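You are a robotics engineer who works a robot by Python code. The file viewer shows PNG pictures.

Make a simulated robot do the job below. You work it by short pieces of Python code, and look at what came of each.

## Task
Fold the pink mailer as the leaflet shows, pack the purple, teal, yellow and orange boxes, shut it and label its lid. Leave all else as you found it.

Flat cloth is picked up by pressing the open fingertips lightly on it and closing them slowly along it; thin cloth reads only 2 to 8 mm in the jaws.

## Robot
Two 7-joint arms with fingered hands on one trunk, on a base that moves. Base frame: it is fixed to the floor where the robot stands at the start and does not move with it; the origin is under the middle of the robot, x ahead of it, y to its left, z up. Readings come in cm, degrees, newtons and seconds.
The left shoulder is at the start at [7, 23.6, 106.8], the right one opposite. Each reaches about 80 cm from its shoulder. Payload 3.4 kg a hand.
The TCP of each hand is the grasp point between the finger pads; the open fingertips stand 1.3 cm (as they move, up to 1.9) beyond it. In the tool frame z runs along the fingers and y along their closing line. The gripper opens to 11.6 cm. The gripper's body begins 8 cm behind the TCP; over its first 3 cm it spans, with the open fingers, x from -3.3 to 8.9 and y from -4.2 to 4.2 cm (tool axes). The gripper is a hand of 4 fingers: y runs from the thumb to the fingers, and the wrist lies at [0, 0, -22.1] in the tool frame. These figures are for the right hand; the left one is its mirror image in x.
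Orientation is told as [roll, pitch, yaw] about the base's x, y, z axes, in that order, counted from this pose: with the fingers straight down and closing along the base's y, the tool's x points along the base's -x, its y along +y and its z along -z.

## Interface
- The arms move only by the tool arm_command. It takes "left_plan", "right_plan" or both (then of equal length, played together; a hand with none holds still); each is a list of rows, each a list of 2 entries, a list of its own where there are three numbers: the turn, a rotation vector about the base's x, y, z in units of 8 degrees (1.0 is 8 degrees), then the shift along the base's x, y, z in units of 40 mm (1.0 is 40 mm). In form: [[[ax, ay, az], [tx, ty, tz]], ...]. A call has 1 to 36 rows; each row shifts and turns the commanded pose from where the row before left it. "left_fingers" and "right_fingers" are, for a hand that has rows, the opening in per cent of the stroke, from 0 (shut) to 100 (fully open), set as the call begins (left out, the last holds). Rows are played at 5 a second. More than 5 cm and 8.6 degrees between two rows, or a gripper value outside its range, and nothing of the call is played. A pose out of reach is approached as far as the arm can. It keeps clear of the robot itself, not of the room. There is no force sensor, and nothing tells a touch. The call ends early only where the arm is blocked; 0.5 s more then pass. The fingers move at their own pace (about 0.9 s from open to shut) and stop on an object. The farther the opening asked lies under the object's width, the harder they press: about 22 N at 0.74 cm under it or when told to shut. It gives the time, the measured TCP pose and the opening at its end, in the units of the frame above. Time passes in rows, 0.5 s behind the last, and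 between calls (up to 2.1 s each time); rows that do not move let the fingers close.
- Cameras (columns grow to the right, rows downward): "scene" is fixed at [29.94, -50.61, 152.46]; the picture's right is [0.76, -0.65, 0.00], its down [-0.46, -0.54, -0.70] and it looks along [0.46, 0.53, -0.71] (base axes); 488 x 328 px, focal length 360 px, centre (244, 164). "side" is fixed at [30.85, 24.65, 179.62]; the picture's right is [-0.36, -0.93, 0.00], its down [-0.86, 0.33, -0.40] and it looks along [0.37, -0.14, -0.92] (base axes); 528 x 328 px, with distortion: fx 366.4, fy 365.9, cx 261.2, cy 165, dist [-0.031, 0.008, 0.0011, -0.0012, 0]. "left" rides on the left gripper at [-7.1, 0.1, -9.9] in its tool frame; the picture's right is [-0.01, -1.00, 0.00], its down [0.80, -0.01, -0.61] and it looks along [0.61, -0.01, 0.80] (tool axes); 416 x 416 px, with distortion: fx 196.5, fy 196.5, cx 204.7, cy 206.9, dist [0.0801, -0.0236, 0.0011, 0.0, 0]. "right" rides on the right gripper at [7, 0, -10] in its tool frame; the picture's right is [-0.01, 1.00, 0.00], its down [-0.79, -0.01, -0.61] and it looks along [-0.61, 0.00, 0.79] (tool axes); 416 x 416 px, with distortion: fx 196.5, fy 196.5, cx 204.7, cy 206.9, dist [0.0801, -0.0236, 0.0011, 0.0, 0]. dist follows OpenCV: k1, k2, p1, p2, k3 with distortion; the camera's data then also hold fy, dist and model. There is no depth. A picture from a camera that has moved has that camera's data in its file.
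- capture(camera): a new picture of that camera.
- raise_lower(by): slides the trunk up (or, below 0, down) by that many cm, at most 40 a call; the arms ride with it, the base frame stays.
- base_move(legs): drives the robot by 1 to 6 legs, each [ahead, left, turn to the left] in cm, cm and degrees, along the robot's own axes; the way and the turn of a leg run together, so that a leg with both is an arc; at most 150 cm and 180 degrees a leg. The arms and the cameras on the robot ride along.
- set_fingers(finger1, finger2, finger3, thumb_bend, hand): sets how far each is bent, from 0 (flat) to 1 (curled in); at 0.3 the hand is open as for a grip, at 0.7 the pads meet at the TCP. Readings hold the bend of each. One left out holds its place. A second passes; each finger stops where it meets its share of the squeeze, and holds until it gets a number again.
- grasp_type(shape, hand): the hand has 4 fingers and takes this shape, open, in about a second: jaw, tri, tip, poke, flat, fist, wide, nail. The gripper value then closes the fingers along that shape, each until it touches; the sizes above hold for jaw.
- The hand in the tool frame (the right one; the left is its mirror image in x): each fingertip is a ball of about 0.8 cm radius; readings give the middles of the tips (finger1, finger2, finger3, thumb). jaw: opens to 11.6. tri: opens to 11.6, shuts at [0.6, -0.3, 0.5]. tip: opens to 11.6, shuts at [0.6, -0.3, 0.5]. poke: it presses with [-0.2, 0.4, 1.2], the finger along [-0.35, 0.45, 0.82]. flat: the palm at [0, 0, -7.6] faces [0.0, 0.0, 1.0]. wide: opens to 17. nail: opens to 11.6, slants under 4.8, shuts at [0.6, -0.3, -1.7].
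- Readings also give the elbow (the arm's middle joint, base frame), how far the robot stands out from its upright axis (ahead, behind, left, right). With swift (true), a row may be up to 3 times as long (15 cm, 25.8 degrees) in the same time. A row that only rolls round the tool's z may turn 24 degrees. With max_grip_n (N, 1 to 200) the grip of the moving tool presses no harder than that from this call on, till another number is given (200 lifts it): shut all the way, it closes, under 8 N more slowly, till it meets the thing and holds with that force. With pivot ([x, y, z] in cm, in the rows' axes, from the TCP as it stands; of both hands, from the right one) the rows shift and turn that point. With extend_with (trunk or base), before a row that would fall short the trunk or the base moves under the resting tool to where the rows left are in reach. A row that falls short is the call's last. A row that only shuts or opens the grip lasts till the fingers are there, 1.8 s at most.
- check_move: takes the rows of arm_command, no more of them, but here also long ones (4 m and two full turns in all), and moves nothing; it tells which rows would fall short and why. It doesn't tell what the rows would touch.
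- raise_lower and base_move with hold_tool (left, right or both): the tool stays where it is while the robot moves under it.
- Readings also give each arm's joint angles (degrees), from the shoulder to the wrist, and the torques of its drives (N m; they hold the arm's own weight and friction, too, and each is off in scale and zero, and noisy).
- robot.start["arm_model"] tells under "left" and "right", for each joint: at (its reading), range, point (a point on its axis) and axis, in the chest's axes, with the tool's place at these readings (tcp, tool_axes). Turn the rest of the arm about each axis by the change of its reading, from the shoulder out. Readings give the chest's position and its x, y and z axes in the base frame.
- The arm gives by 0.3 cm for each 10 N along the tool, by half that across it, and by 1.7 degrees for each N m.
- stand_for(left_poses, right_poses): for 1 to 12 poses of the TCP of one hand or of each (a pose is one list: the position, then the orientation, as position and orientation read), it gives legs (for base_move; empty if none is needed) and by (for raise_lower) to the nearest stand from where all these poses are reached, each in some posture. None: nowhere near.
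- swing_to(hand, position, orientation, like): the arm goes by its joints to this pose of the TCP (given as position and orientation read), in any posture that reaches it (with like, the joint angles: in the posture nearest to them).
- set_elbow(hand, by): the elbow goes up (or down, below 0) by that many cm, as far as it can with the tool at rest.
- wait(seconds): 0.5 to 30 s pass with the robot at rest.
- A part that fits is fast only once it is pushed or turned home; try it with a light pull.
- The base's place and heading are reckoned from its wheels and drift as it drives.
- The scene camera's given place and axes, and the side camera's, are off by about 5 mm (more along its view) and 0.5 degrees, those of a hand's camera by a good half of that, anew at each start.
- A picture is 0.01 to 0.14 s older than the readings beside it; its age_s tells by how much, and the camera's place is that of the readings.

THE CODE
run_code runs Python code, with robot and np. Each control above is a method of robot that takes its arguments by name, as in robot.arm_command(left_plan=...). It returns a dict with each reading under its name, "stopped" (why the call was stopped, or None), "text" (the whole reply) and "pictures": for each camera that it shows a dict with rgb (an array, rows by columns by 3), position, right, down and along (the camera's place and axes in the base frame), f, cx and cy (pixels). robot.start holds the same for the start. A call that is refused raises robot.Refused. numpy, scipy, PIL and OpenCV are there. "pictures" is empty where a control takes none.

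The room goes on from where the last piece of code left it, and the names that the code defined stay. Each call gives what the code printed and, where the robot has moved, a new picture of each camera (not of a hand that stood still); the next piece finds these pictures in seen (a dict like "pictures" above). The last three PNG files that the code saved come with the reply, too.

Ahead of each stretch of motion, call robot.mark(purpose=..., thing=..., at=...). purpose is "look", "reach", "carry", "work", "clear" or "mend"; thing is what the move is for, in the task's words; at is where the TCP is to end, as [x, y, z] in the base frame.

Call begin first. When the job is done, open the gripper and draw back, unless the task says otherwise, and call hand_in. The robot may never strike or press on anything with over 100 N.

Request:
begin()

```text
The code runs in /workdir/runs/start0.
clock: 0.0
left_position: [45.41, 4.46, 90.5]
left_orientation: [0.2, 0.1, 0.1]
left_opening: 11.63
left_shape: jaw
left_bend: [0.3, 0.3, 0.3, 0.3]
left_fingertips: [[-1.96, 6.65, 0.54], [1.85, 6.57, 0.48], [1.9, -6.57, 0.52], [-1.86, -6.61, 0.49]]
left_joint angles: [73.0, 18.0, -59.9, 95.9, 74.8, -115.3, 160.1]
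left_joint torques: [11.62, -1.39, 4.91, 2.06, 0.08, -0.04, 0.11]
left_elbow: [33.09, 29.45, 100.4]
right_position: [35.08, -30.08, 90.78]
right_orientation: [0.0, 0.2, 0.1]
right_opening: 11.61
right_shape: jaw
right_bend: [0.3, 0.3, 0.3, 0.3]
right_fingertips: [[1.94, 6.69, 0.51], [-1.86, 6.59, 0.5], [-1.85, -6.6, 0.52], [1.91, -6.64, 0.48]]
right_joint angles: [37.8, 73.8, -20.7, 131.2, -87.9, 112.0, 139.7]
right_joint torques: [9.27, 7.97, 7.15, 0.28, 0.04, 0.06, 0.0]
right_elbow: [14.45, -49.67, 101.83]
trunk travel left (down, up): [-57.5, 36.5]
robot x, y, heading: [0.16, -0.11, 0.1]
stands out: [54.9, 26.3, 36.6, 57.1]
chest position: [0.25, -0.12, 106.86]
chest axes: [[1.0, 0.0, -0.0025], [0.0, 1.0, 0.0011], [0.0025, -0.0011, 1.0]]
at 0 s; pictures: scene, right, left, side
```

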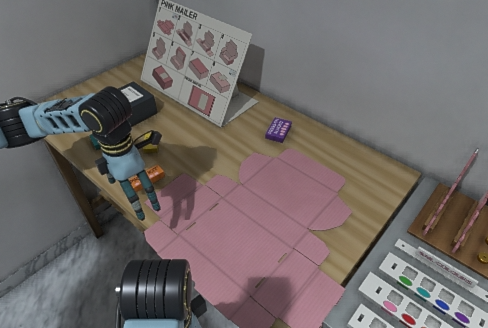

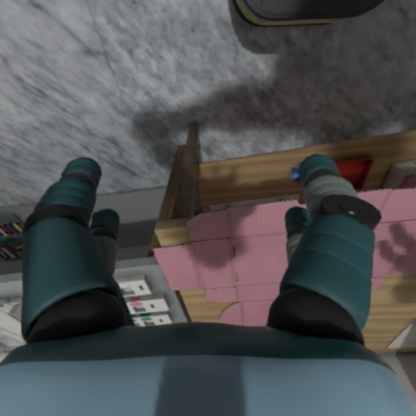

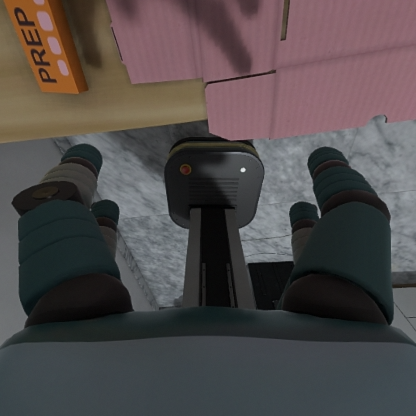

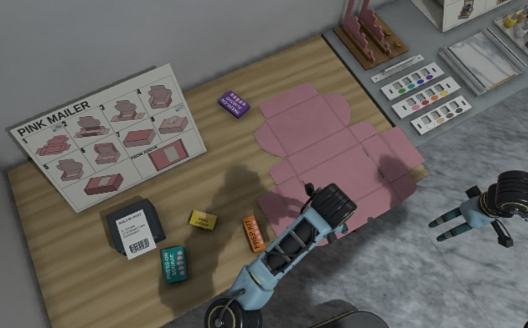

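```python
from PIL import Image
import cv2, json
P=robot.start['pictures']
print(robot.start.keys())
for k,v in P.items():
    print(k,{a:(b if a!='rgb' else b.shape) for a,b in v.items()})
def up(img,box,s,name):
    x0,y0,x1,y1=box
    im=Image.fromarray(img[y0:y1,x0:x1]).resize((int((x1-x0)*s),int((y1-y0)*s)),Image.LANCZOS); im.save(name)
up(P['side']['rgb'],(0,50,220,220),6,'a.png')
up(P['scene']['rgb'],(130,0,270,130),8,'b.png')
up(P['side']['rgb'],(0,0,528,328),3,'c.png')
print(robot.start['arm_model'])
```

```text
dict_keys(['stopped', 'text', 'clock', 'left_position', 'left_orientation', 'left_opening', 'left_shape', 'left_bend', 'left_fingertips', 'left_joint angles', 'left_joint torques', 'left_elbow', 'right_position', 'right_orientation', 'right_opening', 'right_shape', 'right_bend', 'right_fingertips', 'right_joint angles', 'right_joint torques', 'right_elbow', 'trunk travel left (down, up)', 'robot x, y, heading', 'stands out', 'chest position', 'chest axes', 'pictures', 'arm_model'])
scene {'position': array([ 29.94, -50.61, 152.46]), 'right': array([ 0.7598, -0.6502,  0.    ]), 'down': array([-0.4628, -0.5409, -0.7023]), 'along': array([ 0.4566,  0.5336, -0.7119]), 'f': 360.1, 'cx': 244.0, 'cy': 164.0, 'age_s': 0.046, 'rgb': (328, 488, 3)}
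right {'position': array([ 28.1 , -30.1 , 100.83]), 'right': array([ 7.4e-03,  1.0e+00, -7.0e-04]), 'down': array([ 0.7954, -0.0056,  0.606 ]), 'along': array([ 0.606 , -0.005 , -0.7955]), 'f': 196.5, 'cx': 204.7, 'cy': 206.9, 'fy': 196.5, 'dist': array([ 0.0801, -0.0236,  0.0011,  0.    ,  0.    ]), 'model': 'radial', 'age_s': 0.019, 'rgb': (416, 416, 3)}
left {'position': array([ 52.4 ,   4.37, 100.34]), 'right': array([ 0.0092, -1.    , -0.0015]), 'down': array([-0.7933, -0.0082,  0.6088]), 'along': array([-0.6088, -0.0044, -0.7933]), 'f': 196.5, 'cx': 204.7, 'cy': 206.9, 'fy': 196.5, 'dist': array([ 0.0801, -0.0236,  0.0011,  0.    ,  0.    ]), 'model': 'radial', 'age_s': 0.05, 'rgb': (416, 416, 3)}
side {'position': array([ 30.85,  24.65, 179.62]), 'right': array([-0.3572, -0.934 ,  0.    ]), 'down': array([-0.8567,  0.3276, -0.3985]), 'along': array([ 0.3722, -0.1423, -0.9172]), 'f': 366.4, 'cx': 261.2, 'cy': 165.0, 'fy': 365.9, 'dist': array([-0.031 ,  0.008 ,  0.0011, -0.0012,  0.    ]), 'model': 'radial', 'age_s': 0.03, 'rgb': (328, 528, 3)}
{'left': {'at': [73.01, 18.03, -59.92, 95.85, 74.82, -115.27, 160.06], 'range': [[-66.0, 170.0], [-23.0, 147.0], [-147.0, 147.0], [2.0, 144.0], [-164.0, 164.0], [-115.0, 115.0], [-172.0, 172.0]], 'point': [[6.73, 17.03, 0.01], [6.73, 23.72, 0.0], [14.2, 26.26, -2.26], [32.78, 29.82, -6.39], [38.47, 22.21, -2.89], [44.8, 4.68, 5.96], [44.82, 4.67, 0.46]], 'axis': [[0.0, -1.0, 0.0011], [0.2898, 0.001, 0.9571], [-0.9101, -0.3092, 0.2759], [-0.1023, -0.4775, -0.8726], [-0.3067, 0.8496, -0.429], [-0.9401, -0.341, -0.0032], [-0.0038, 0.0011, 1.0]], 'slides': [False, False, False, False, False, False, False], 'tcp': [44.88, 4.65, -16.18], 'tool_axes': [[-1.0, 0.0, -0.0038], [0.0, 1.0, -0.0011], [0.0038, -0.0011, -1.0]]}, 'right': {'at':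 [37.77, 73.78, -20.68, 131.25, -87.91, 111.98, 139.68], 'range': [[-66.0, 170.0], [-23.0, 147.0], [-147.0, 147.0], [2.0, 144.0], [-164.0, 164.0], [-115.0, 115.0], [-172.0, 172.0]], 'point': [[6.73, -16.8, 0.04], [6.73, -23.49, 0.05], [8.14, -31.38, -1.75], [14.14, -49.48, -5.07], [22.11, -44.49, -1.31], [34.46, -29.89, 6.44], [34.49, -29.89, 0.94]], 'axis': [[0.0, -1.0, 0.0011], [-0.7889, -0.0007, -0.6145], [0.1716, -0.9604, -0.2193], [-0.2734, -0.2603, 0.926], [0.5985, 0.7076, 0.3756], [-0.7625, 0.6469, -0.0038], [0.0038, -0.0014, -1.0]], 'slides': [False, False, False, False, False, False, False], 'tcp': [34.55, -29.92, -15.7], 'tool_axes': [[-1.0, -0.0002, -0.0038], [-0.0002, 1.0, -0.0014], [0.0038, -0.0014, -1.0]]}}
at 0 s; pictures: a.png, b.png, c.png
```

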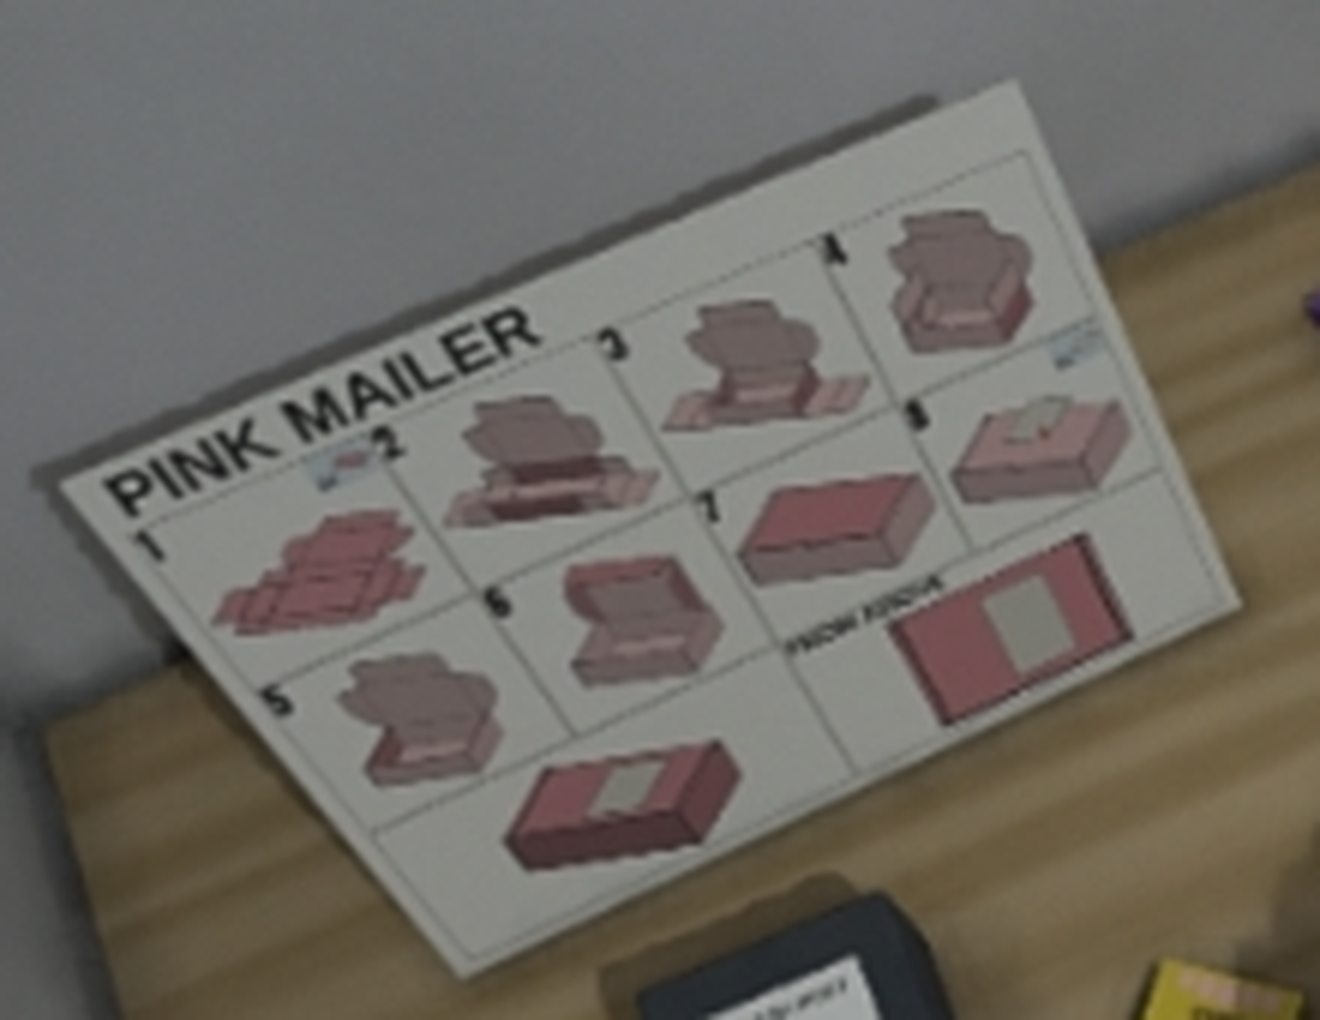

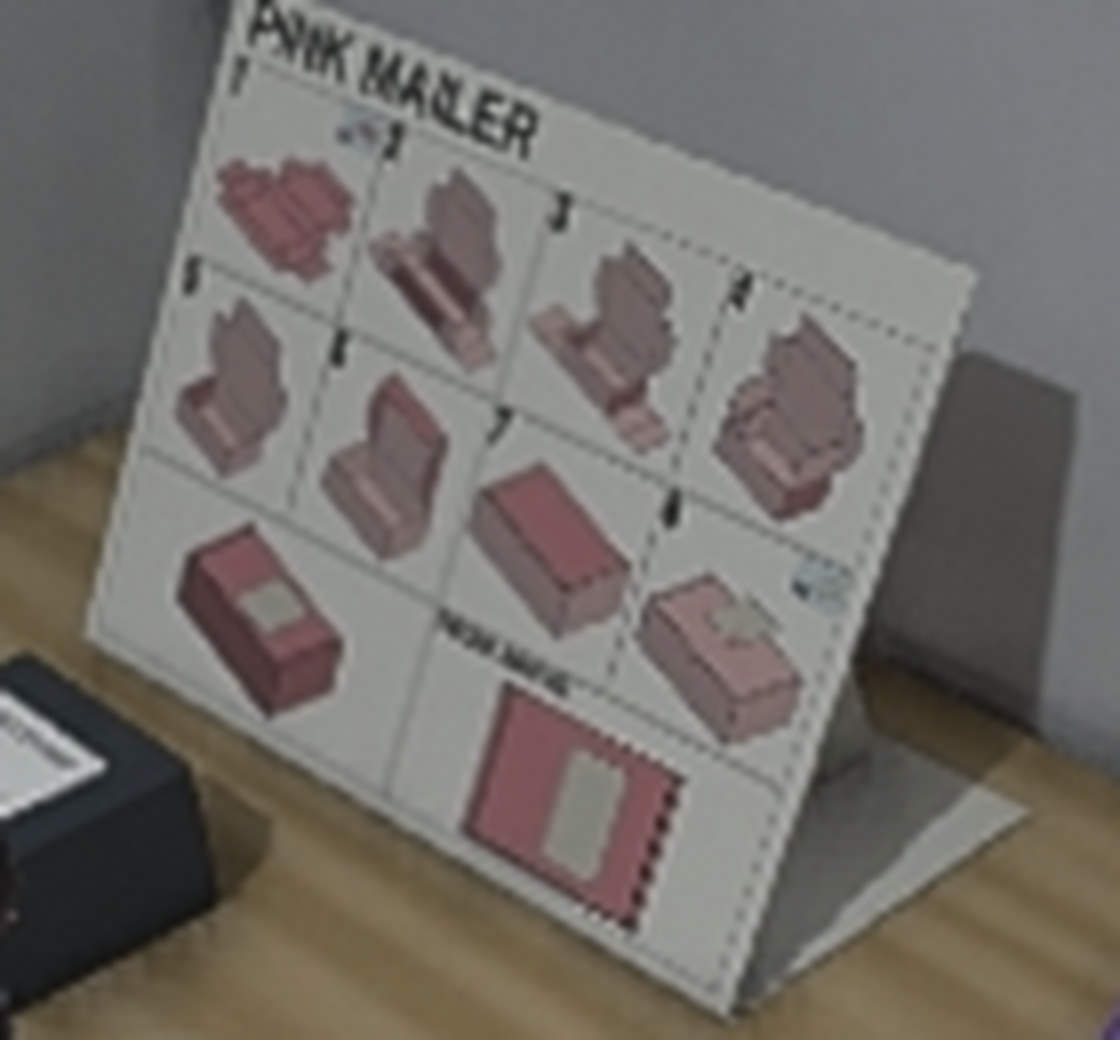

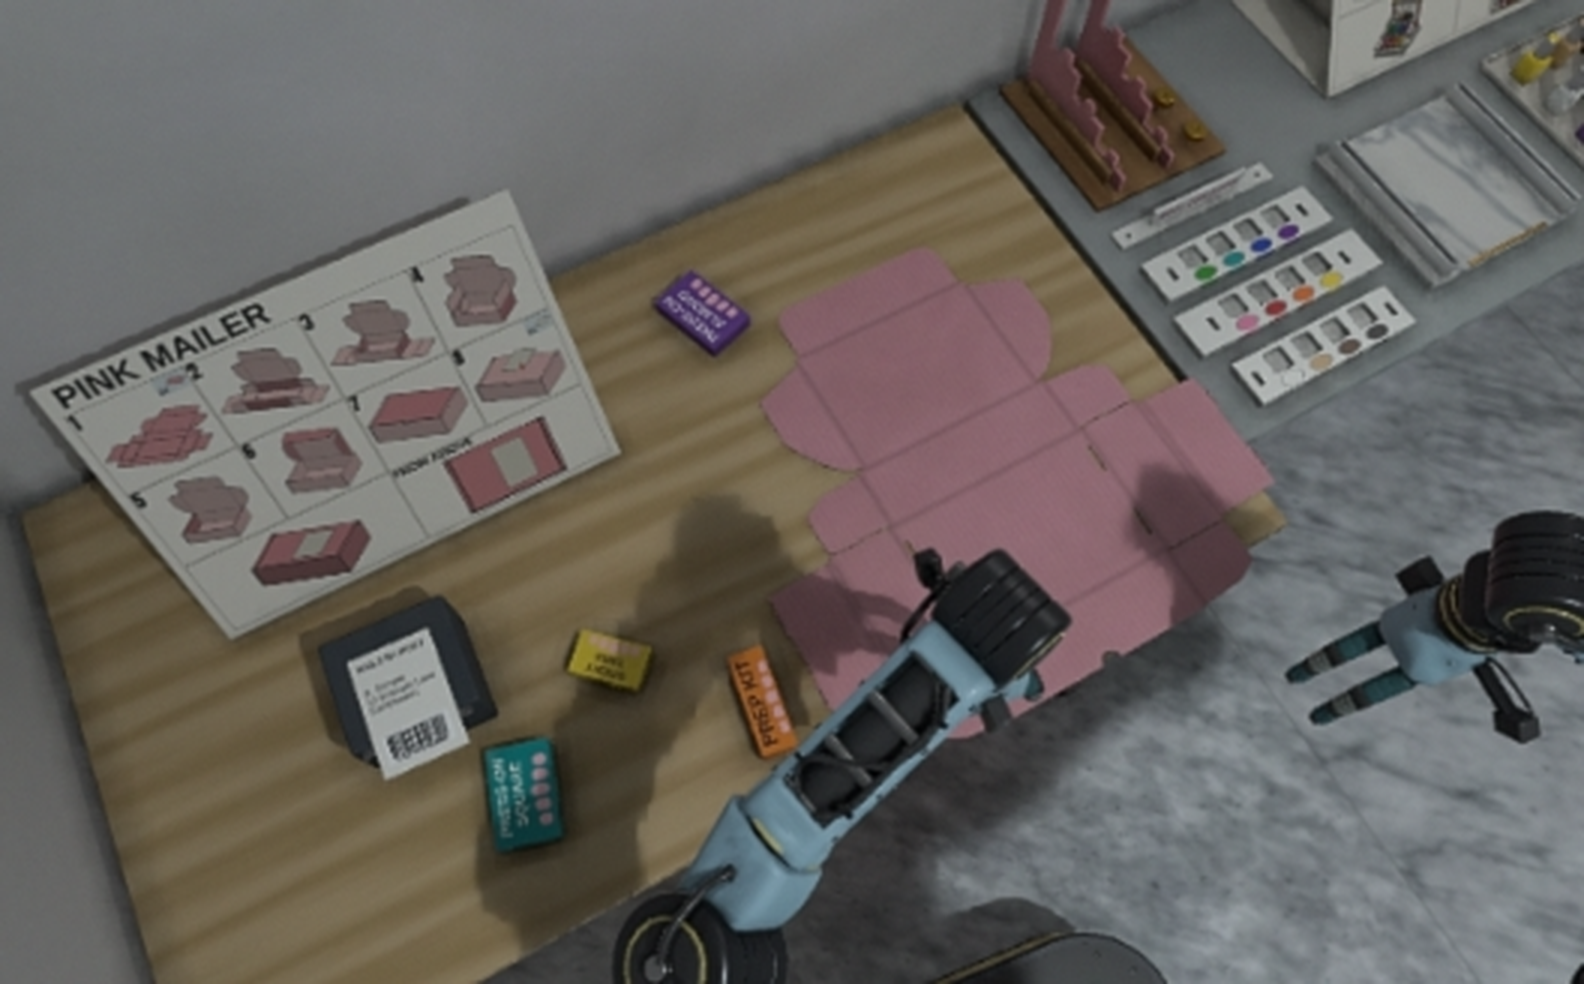

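```python
import time
def avg(cam,n=8):
    ims=[];c=None
    for i in range(n):
        r=robot.capture(camera=cam); c=r['pictures'][cam]; ims.append(c['rgb'].astype(np.float32))
    c=dict(c); c['rgb']=np.clip(np.mean(ims,0),0,255).astype(np.uint8); c['f32']=np.mean(ims,0)
    return c
def Kof(c):
    K=np.array([[c['f'],0,c['cx']],[0,c.get('fy',c['f']),c['cy']],[0,0,1.]]); D=np.array(c.get('dist',np.zeros(5)),float)
    return K,D
def Rof(c): return np.array([c['right'],c['down'],c['along']],float)
def ray(c,uv):
    K,D=Kof(c)
    p=cv2.undistortPoints(np.array(uv,float).reshape(-1,1,2),K,D).reshape(-1,2)
    d=np.c_[p,np.ones(len(p))]@Rof(c)
    return d/np.linalg.norm(d,axis=1,keepdims=True)
def onz(c,uv,z):
    d=ray(c,uv); o=np.array(c['position'],float)
    return o+d*((z-o[2])/d[:,2])[:,None]
def proj(c,X):
    K,D=Kof(c); X=np.array(X,float).reshape(-1,3)
    Xc=(X-np.array(c['position']))@Rof(c).T
    p,_=cv2.projectPoints(Xc,np.zeros(3),np.zeros(3),K,D)
    return p.reshape(-1,2)
def tri(*cu):
    A=np.zeros((3,3));b=np.zeros(3);L=[]
    for c,uv in cu:
        d=ray(c,uv)[0];o=np.array(c['position'],float);M=np.eye(3)-np.outer(d,d);A+=M;b+=M@o;L.append((M,o))
    X=np.linalg.solve(A,b)
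    return X,[round(float(np.linalg.norm(M@(X-o))),2) for M,o in L]
S0=avg('scene',10); D0=avg('side',10); L0=avg('left',4); R0=avg('right',4)
def rect(c,quad,W,H,name):
    M=cv2.getPerspectiveTransform(np.float32(quad),np.float32([[0,0],[W,0],[W,H],[0,H]]))
    im=cv2.warpPerspective(c['f32'],M,(W,H),flags=cv2.INTER_CUBIC)
    im=im+1.0*(im-cv2.GaussianBlur(im,(0,0),8))
    Image.fromarray(np.clip(im*1.5,0,255).astype(np.uint8)).save(name)
rect(D0,[(9.8,130.5),(169.5,62.8),(206.5,150.5),(77.5,212.5)],1500,1060,'a.png')
rect(S0,[(159,-4),(252,33.5),(221,127),(140.5,79.5)],1500,1060,'b.png')
up(S0['rgb'],(0,0,488,328),3,'c.png')
print(robot.capture(camera='side')['clock'])
```

```text
Traceback (most recent call last):
  File "code2", line 41, in <module>
    print(robot.capture(camera='side')['clock'])
          ~~~~~~~~~~~~~~~~~~~~~~~~~~~~^^^^^^^^^
KeyError: 'clock'
at 0 s; pictures: a.png, b.png, c.png
```

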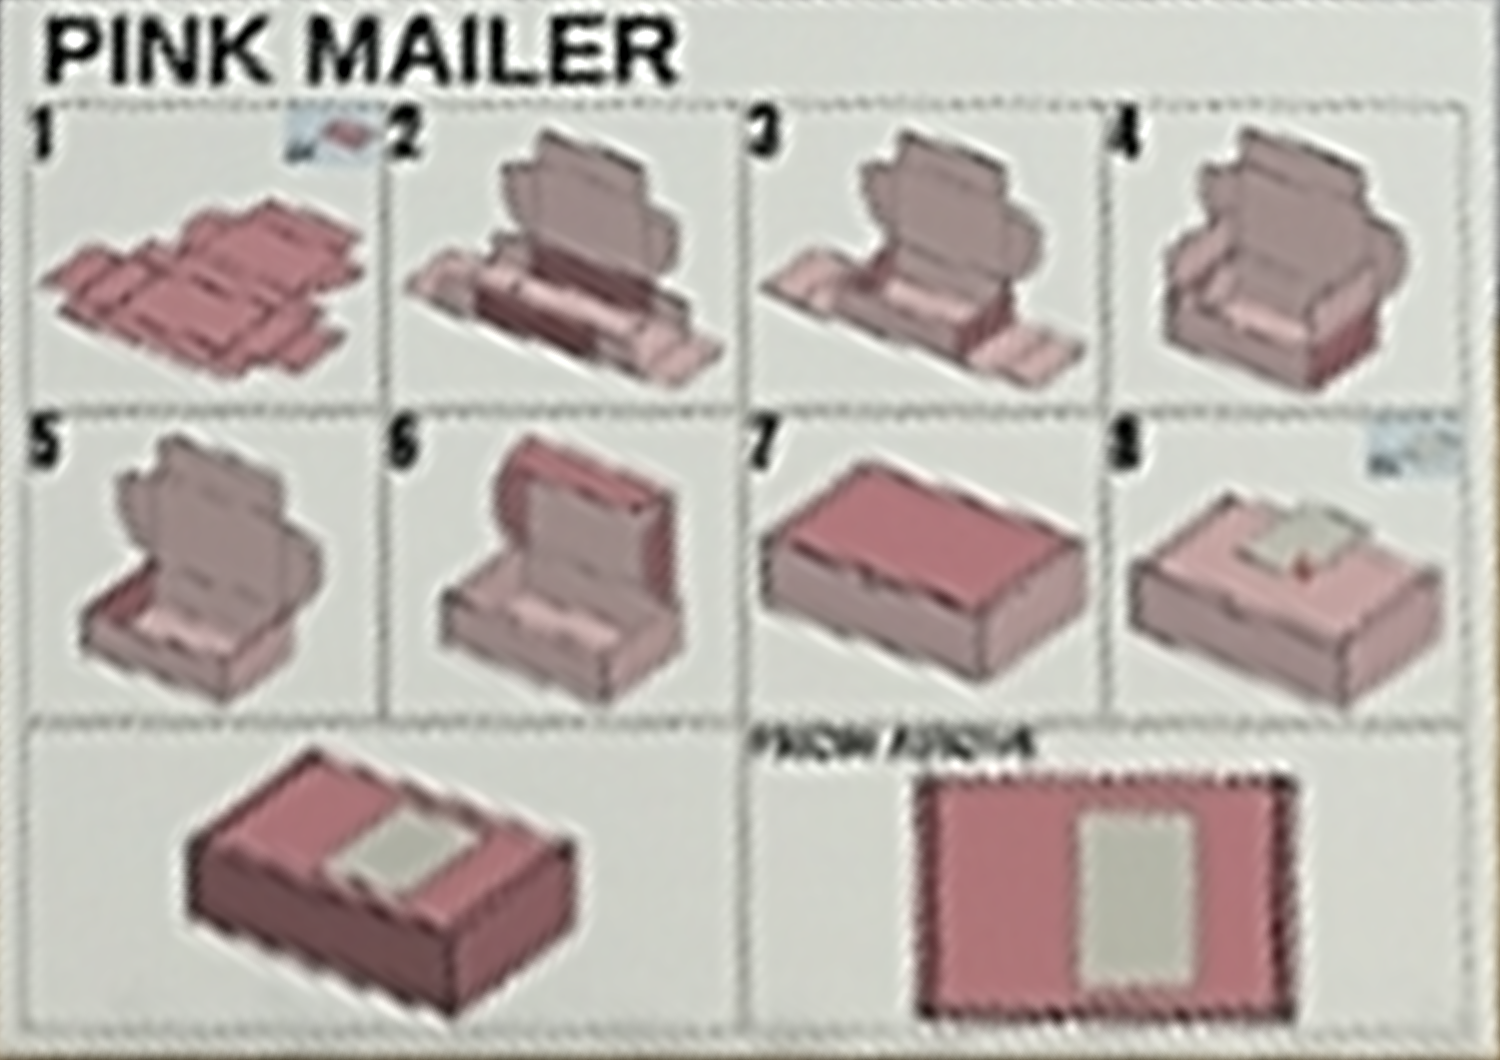

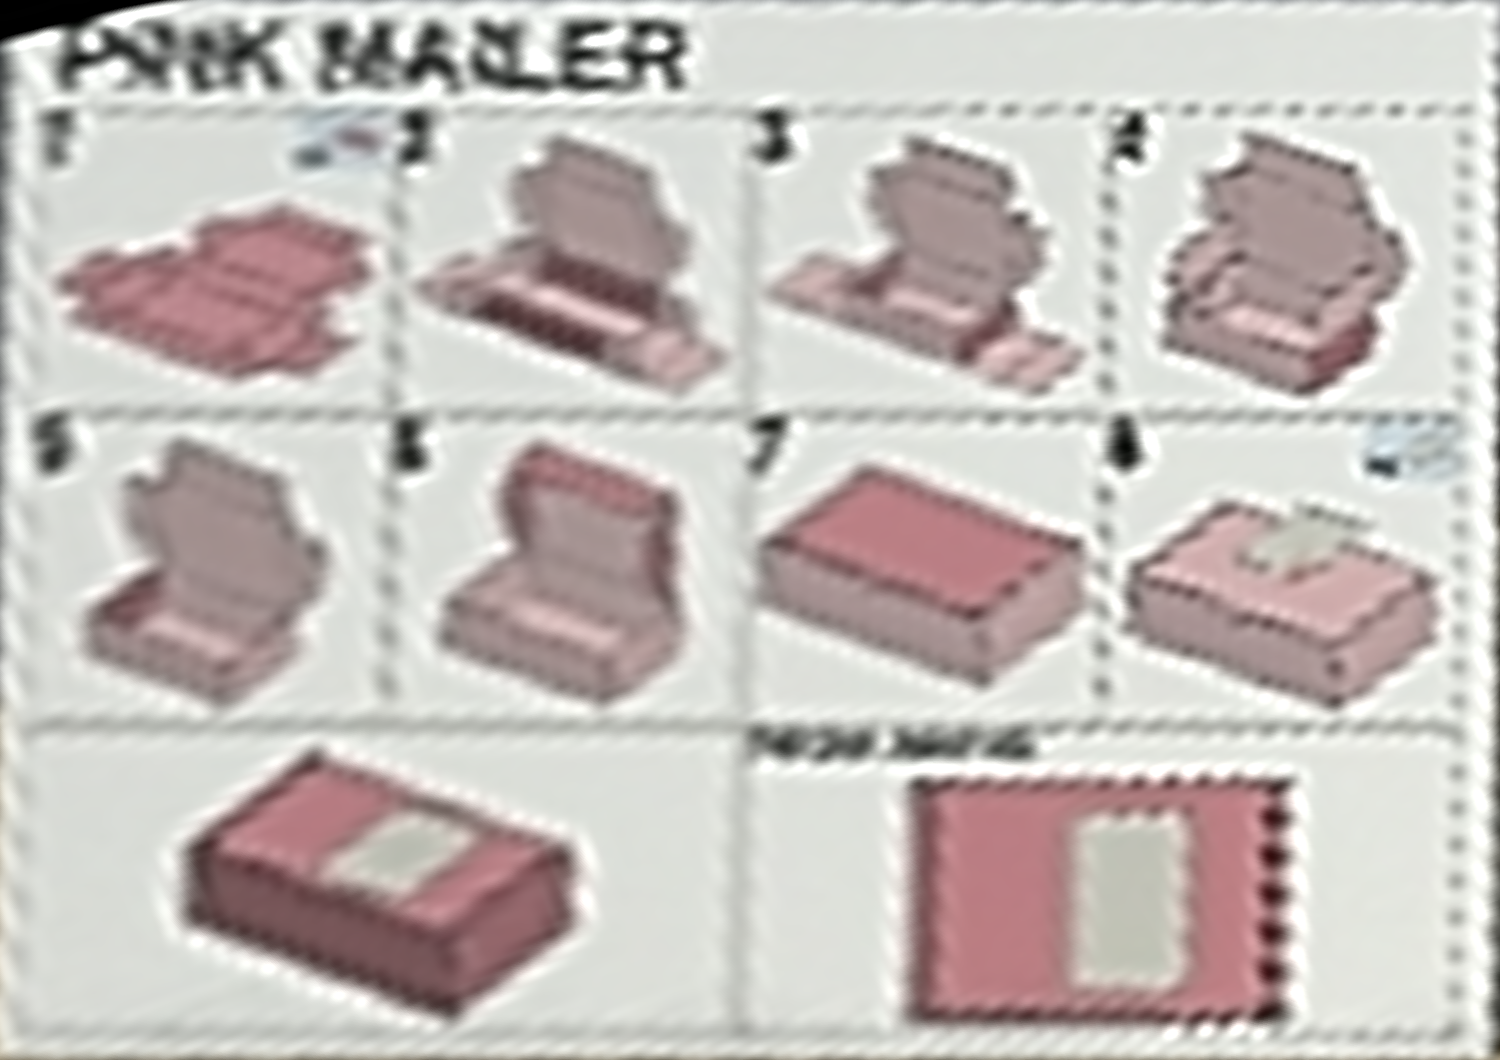

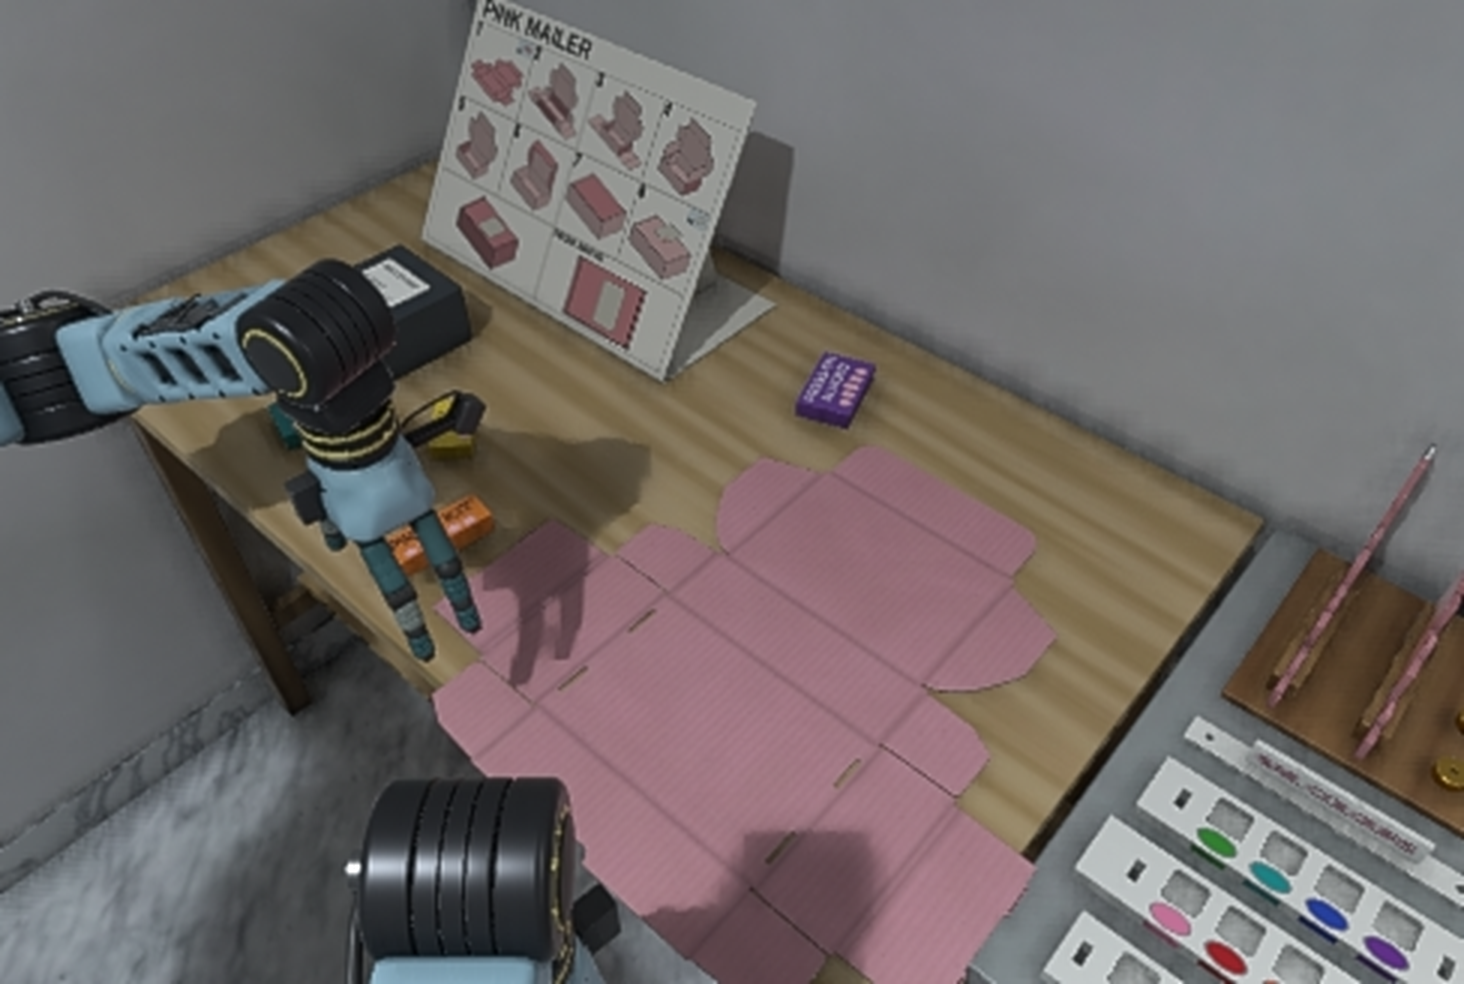

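```python
def grid(c,box,s,name,step=10,pts=None,gain=1.3):
    x0,y0,x1,y1=box
    src=c['f32'] if 'f32' in c else c['rgb'].astype(np.float32)
    M=np.array([[s,0,(-x0+0.5)*s-0.5],[0,s,(-y0+0.5)*s-0.5]],float)
    im=cv2.warpAffine(src,M,(int((x1-x0)*s),int((y1-y0)*s)),flags=cv2.INTER_CUBIC)
    im=np.ascontiguousarray(np.clip(im*gain,0,255).astype(np.uint8))
    if step:
        for x in range((x0//step+1)*step,x1,step):
            X=int((x-x0+.5)*s); cv2.line(im,(X,0),(X,8),(255,255,0),1); cv2.putText(im,str(x),(X-12,20),0,0.4,(255,255,0),1)
            for y in range((y0//step+1)*step,y1,step):
                cv2.circle(im,(X,int((y-y0+.5)*s)),1,(0,255,255),-1)
        for y in range((y0//step+1)*step,y1,step):
            Y=int((y-y0+.5)*s); cv2.line(im,(0,Y),(8,Y),(255,255,0),1); cv2.putText(im,str(y),(10,Y+4),0,0.4,(255,255,0),1)
    if pts is not None:
        for p in np.array(pts).reshape(-1,2):
            cv2.circle(im,(int((p[0]-x0+.5)*s),int((p[1]-y0+.5)*s)),3,(255,0,0),1)
    if name: Image.fromarray(im).save(name)
    return im
pairs=[((833/3-.33,473/3-.33),(799/3-.33,358/3-.33)),((1012/3-.33,577/3-.33),(958/3-.33,283/3-.33)),((1056/3-.33,636/3-.33),(1022/3-.33,280/3-.33)),
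((727/3-.33,552/3-.33),(860/3-.33,471/3-.33)),((927/3-.33,687/3-.33),(1038/3-.33,381/3-.33)),((1033/3-.33,868/3-.33),(1193/3-.33,378/3-.33)),((553/3-.33,520/3-.33),(770/3-.33,597/3-.33)),((1263/3-.33,520/3-.33),(962/3-.33,103/3-.33)),((665/3-.33,378/3-.33),(620/3-.33,452/3-.33))]
for a,b in pairs: print(tri((S0,a),(D0,b)))
grid(D0,(240,70,440,260),7,'a.png')
grid(S0,(135,135,365,328),6,'b.png')
grid(L0,(0,0,416,200),3.5,'c.png',20)
```

```text
(array([87.30892621,  1.43127763, 77.16348292]), [0.26, 0.26])
(array([ 90.20892004, -18.76092154,  77.008334  ]), [0.36, 0.36])
(array([ 87.87649631, -25.55260052,  77.11676394]), [0.27, 0.27])
(array([72.61024036,  0.41850537, 77.00493585]), [0.25, 0.25])
(array([ 75.80468046, -21.67012915,  76.60356048]), [0.26, 0.26])
(array([ 70.02420421, -37.48665608,  76.63916547]), [0.12, 0.12])
(array([62.71647924, 13.97587748, 77.49628132]), [0.05, 0.05])
(array([113.43102323, -29.93621166,  77.55355794]), [0.34, 0.34])
(array([82.87693785, 22.84737254, 78.33777498]), [0.29, 0.29])
at 0 s; pictures: a.png, b.png, c.png
```

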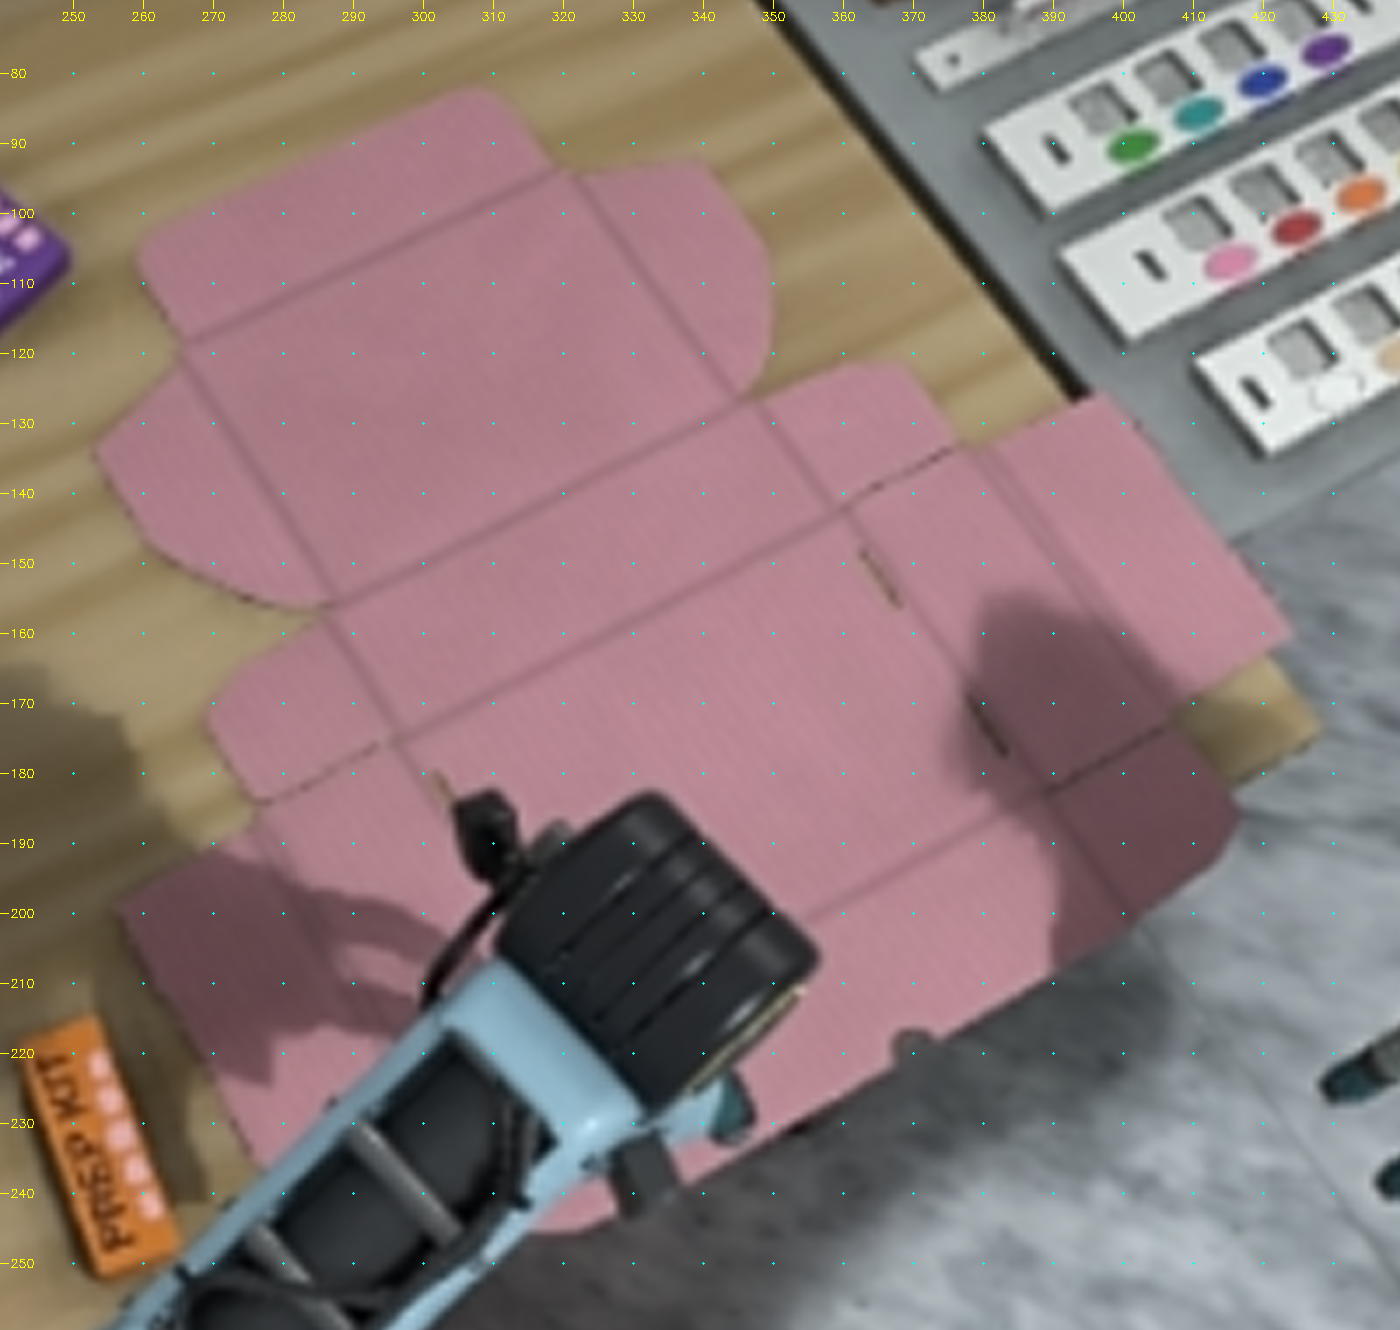

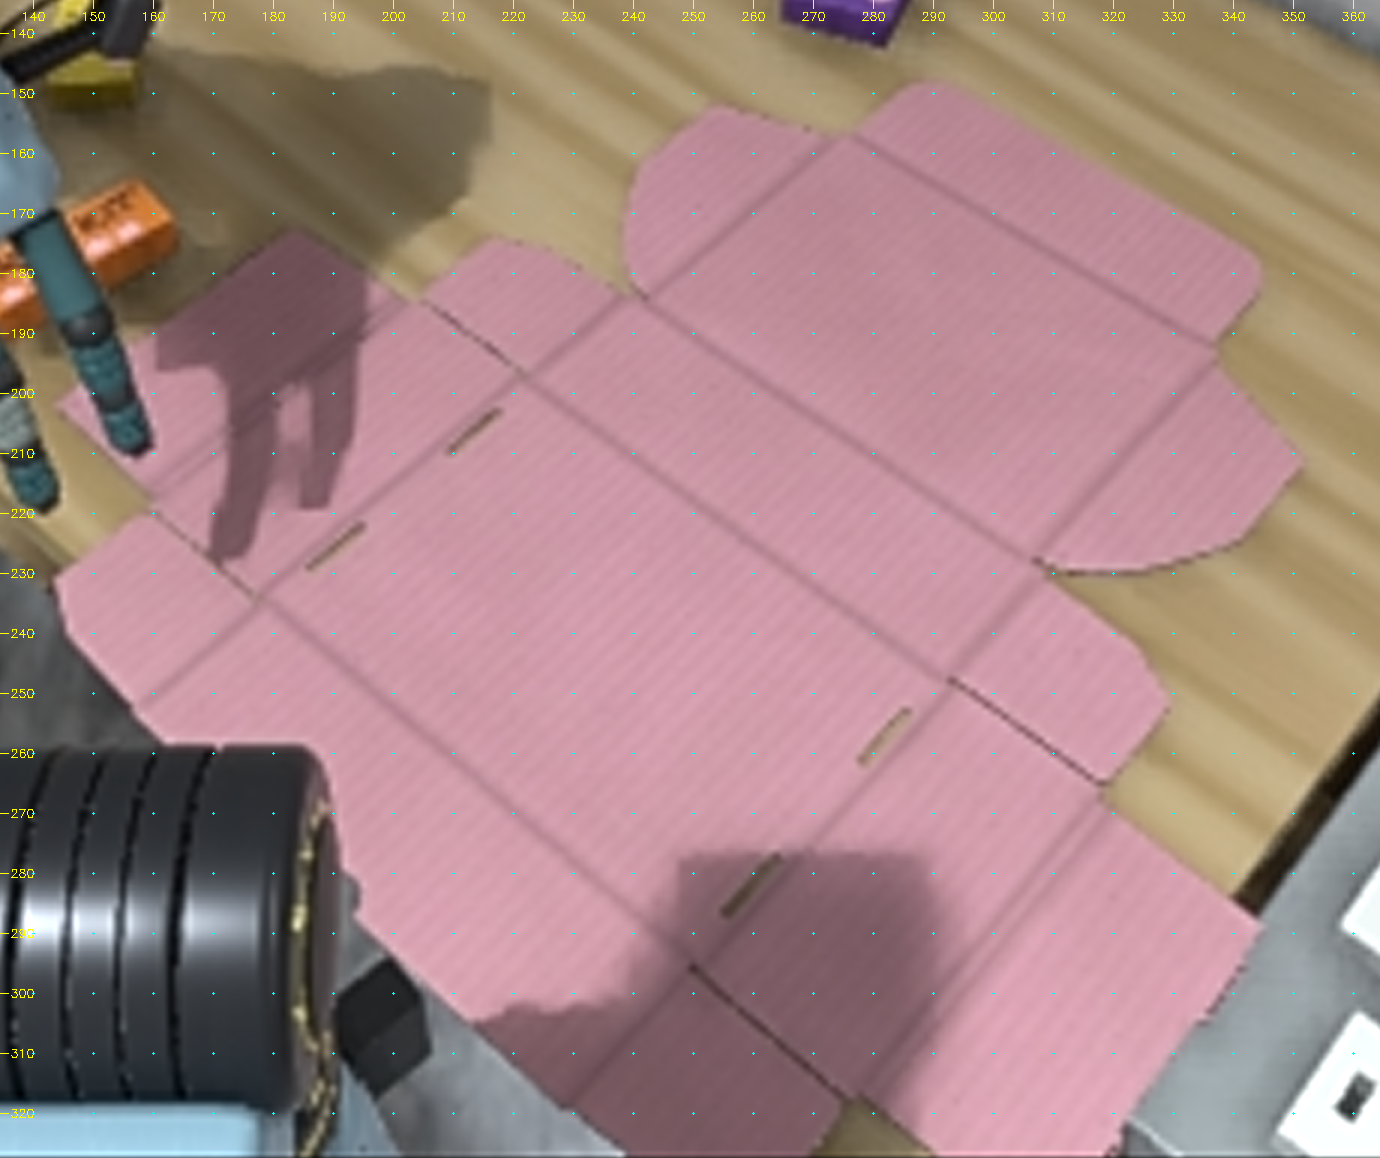

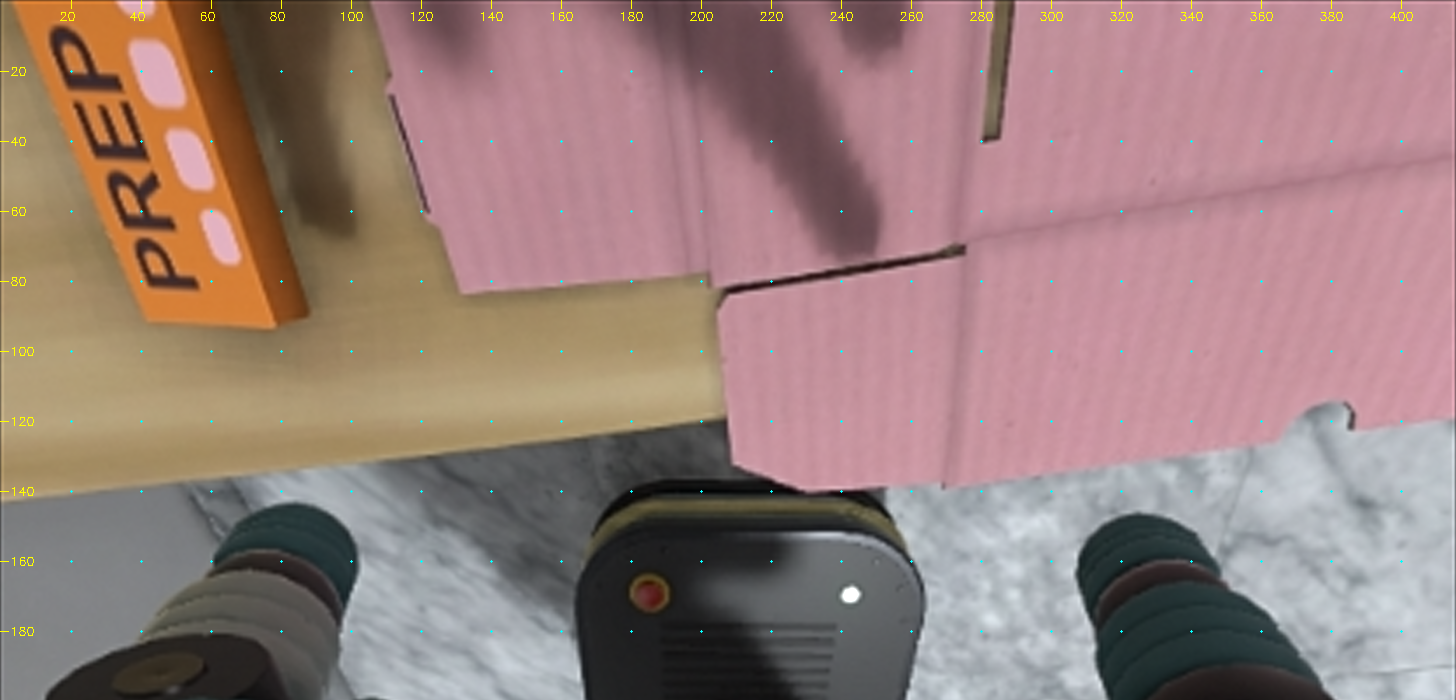

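```python
def ortho(c,z,xr,yr,s,name,gain=1.3,step=5,frame=None,pts=None):
    # picture up = +x, left = +y ; frame=(origin xy, yaw deg)
    H=int((xr[1]-xr[0])*s);W=int((yr[1]-yr[0])*s)
    xs=xr[1]-(np.arange(H)+.5)/s; ys=yr[1]-(np.arange(W)+.5)/s
    X,Y=np.meshgrid(xs,ys,indexing='ij')
    if frame is not None:
        o,a=frame;a=np.radians(a)
        X,Y=o[0]+np.cos(a)*X-np.sin(a)*Y,o[1]+np.sin(a)*X+np.cos(a)*Y
    Pw=np.stack([X,Y,np.full_like(X,z)],-1).reshape(-1,3)
    uv=fproj(c,Pw).reshape(H,W,2).astype(np.float32)
    src=c['f32'] if 'f32' in c else c['rgb'].astype(np.float32)
    im=cv2.remap(src,uv[...,0],uv[...,1],cv2.INTER_CUBIC)
    im=np.ascontiguousarray(np.clip(im*gain,0,255).astype(np.uint8))
    for x in range(int(np.ceil(xr[0]/step))*step,int(xr[1])+1,step):
        r=int((xr[1]-x)*s); cv2.putText(im,str(x),(2,r+4),0,0.45,(255,255,0),1)
        for y in range(int(np.ceil(yr[0]/step))*step,int(yr[1])+1,step):
            cc=int((yr[1]-y)*s); cv2.drawMarker(im,(cc,r),(0,255,255),cv2.MARKER_CROSS,6,1)
    for y in range(int(np.ceil(yr[0]/step))*step,int(yr[1])+1,step):
        cc=int((yr[1]-y)*s); cv2.putText(im,str(y),(cc-10,14),0,0.45,(255,255,0),1)
    if pts is not None:
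        for p in pts: cv2.circle(im,(int((yr[1]-p[1])*s),int((xr[1]-p[0])*s)),3,(255,0,0),1)
    if name: Image.fromarray(im).save(name)
    return im
def fproj(c,X):
    K,D=Kof(c)
    Xc=(np.array(X,float).reshape(-1,3)-np.array(c['position']))@Rof(c).T
    z=np.maximum(Xc[:,2],1e-3); x=Xc[:,0]/z;y=Xc[:,1]/z;r2=x*x+y*y
    bad=(Xc[:,2]<0.1)|(r2>3.2)
    r2=np.minimum(r2,3.2)
    k=1+D[0]*r2+D[1]*r2*r2
    xd=x*k+2*D[2]*x*y+D[3]*(r2+2*x*x); yd=y*k+D[2]*(r2+2*y*y)+2*D[3]*x*y
    uv=np.c_[K[0,0]*xd+K[0,2],K[1,1]*yd+K[1,2]]; uv[bad]=-1000
    return uv
ortho(D0,77,(35,115),(-45,75),13,'a.png')
ortho(S0,77,(35,115),(-45,35),14,'b.png')
for z in [76,76.5,77,77.5]:
    print(z,onz(L0,[(274,68),(283,39.5),(131.5,83),(269.5,138.5)],z)[:,:2].round(2).tolist(), onz(S0,[(178.2,234),(185.7,229),(144,202)],z)[:,:2].round(2).tolist())
print(tri((L0,(274,68)),(S0,(178.2,234))),tri((L0,(283,39.5)),(S0,(185.7,229))),tri((L0,(131.5,83)),(S0,(144,202))))
grid(R0,(140,180,416,330),5,'c.png',20)
```

```text
76 [[51.1, -2.45], [53.17, -2.77], [49.74, 11.92], [44.3, -3.55]] [[50.47, -1.29], [52.74, -1.27], [49.08, 13.31]]
76.5 [[51.13, -2.31], [53.15, -2.62], [49.79, 11.76], [44.46, -3.39]] [[50.34, -1.61], [52.59, -1.59], [48.96, 12.89]]
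77 [[51.16, -2.17], [53.13, -2.47], [49.85, 11.61], [44.63, -3.22]] [[50.2, -1.94], [52.44, -1.91], [48.83, 12.47]]
77.5 [[51.18, -2.03], [53.12, -2.33], [49.9, 11.45], [44.79, -3.06]] [[50.07, -2.26], [52.29, -2.23], [48.71, 12.05]]
(array([50.69058956, -2.02852618, 76.91581506]), [0.49, 0.49]) (array([52.72975186, -2.23878544, 77.37885469]), [0.41, 0.41]) (array([49.31162258, 12.02384415, 76.95386291]), [0.64, 0.64])
at 0 s; pictures: a.png, b.png, c.png
```

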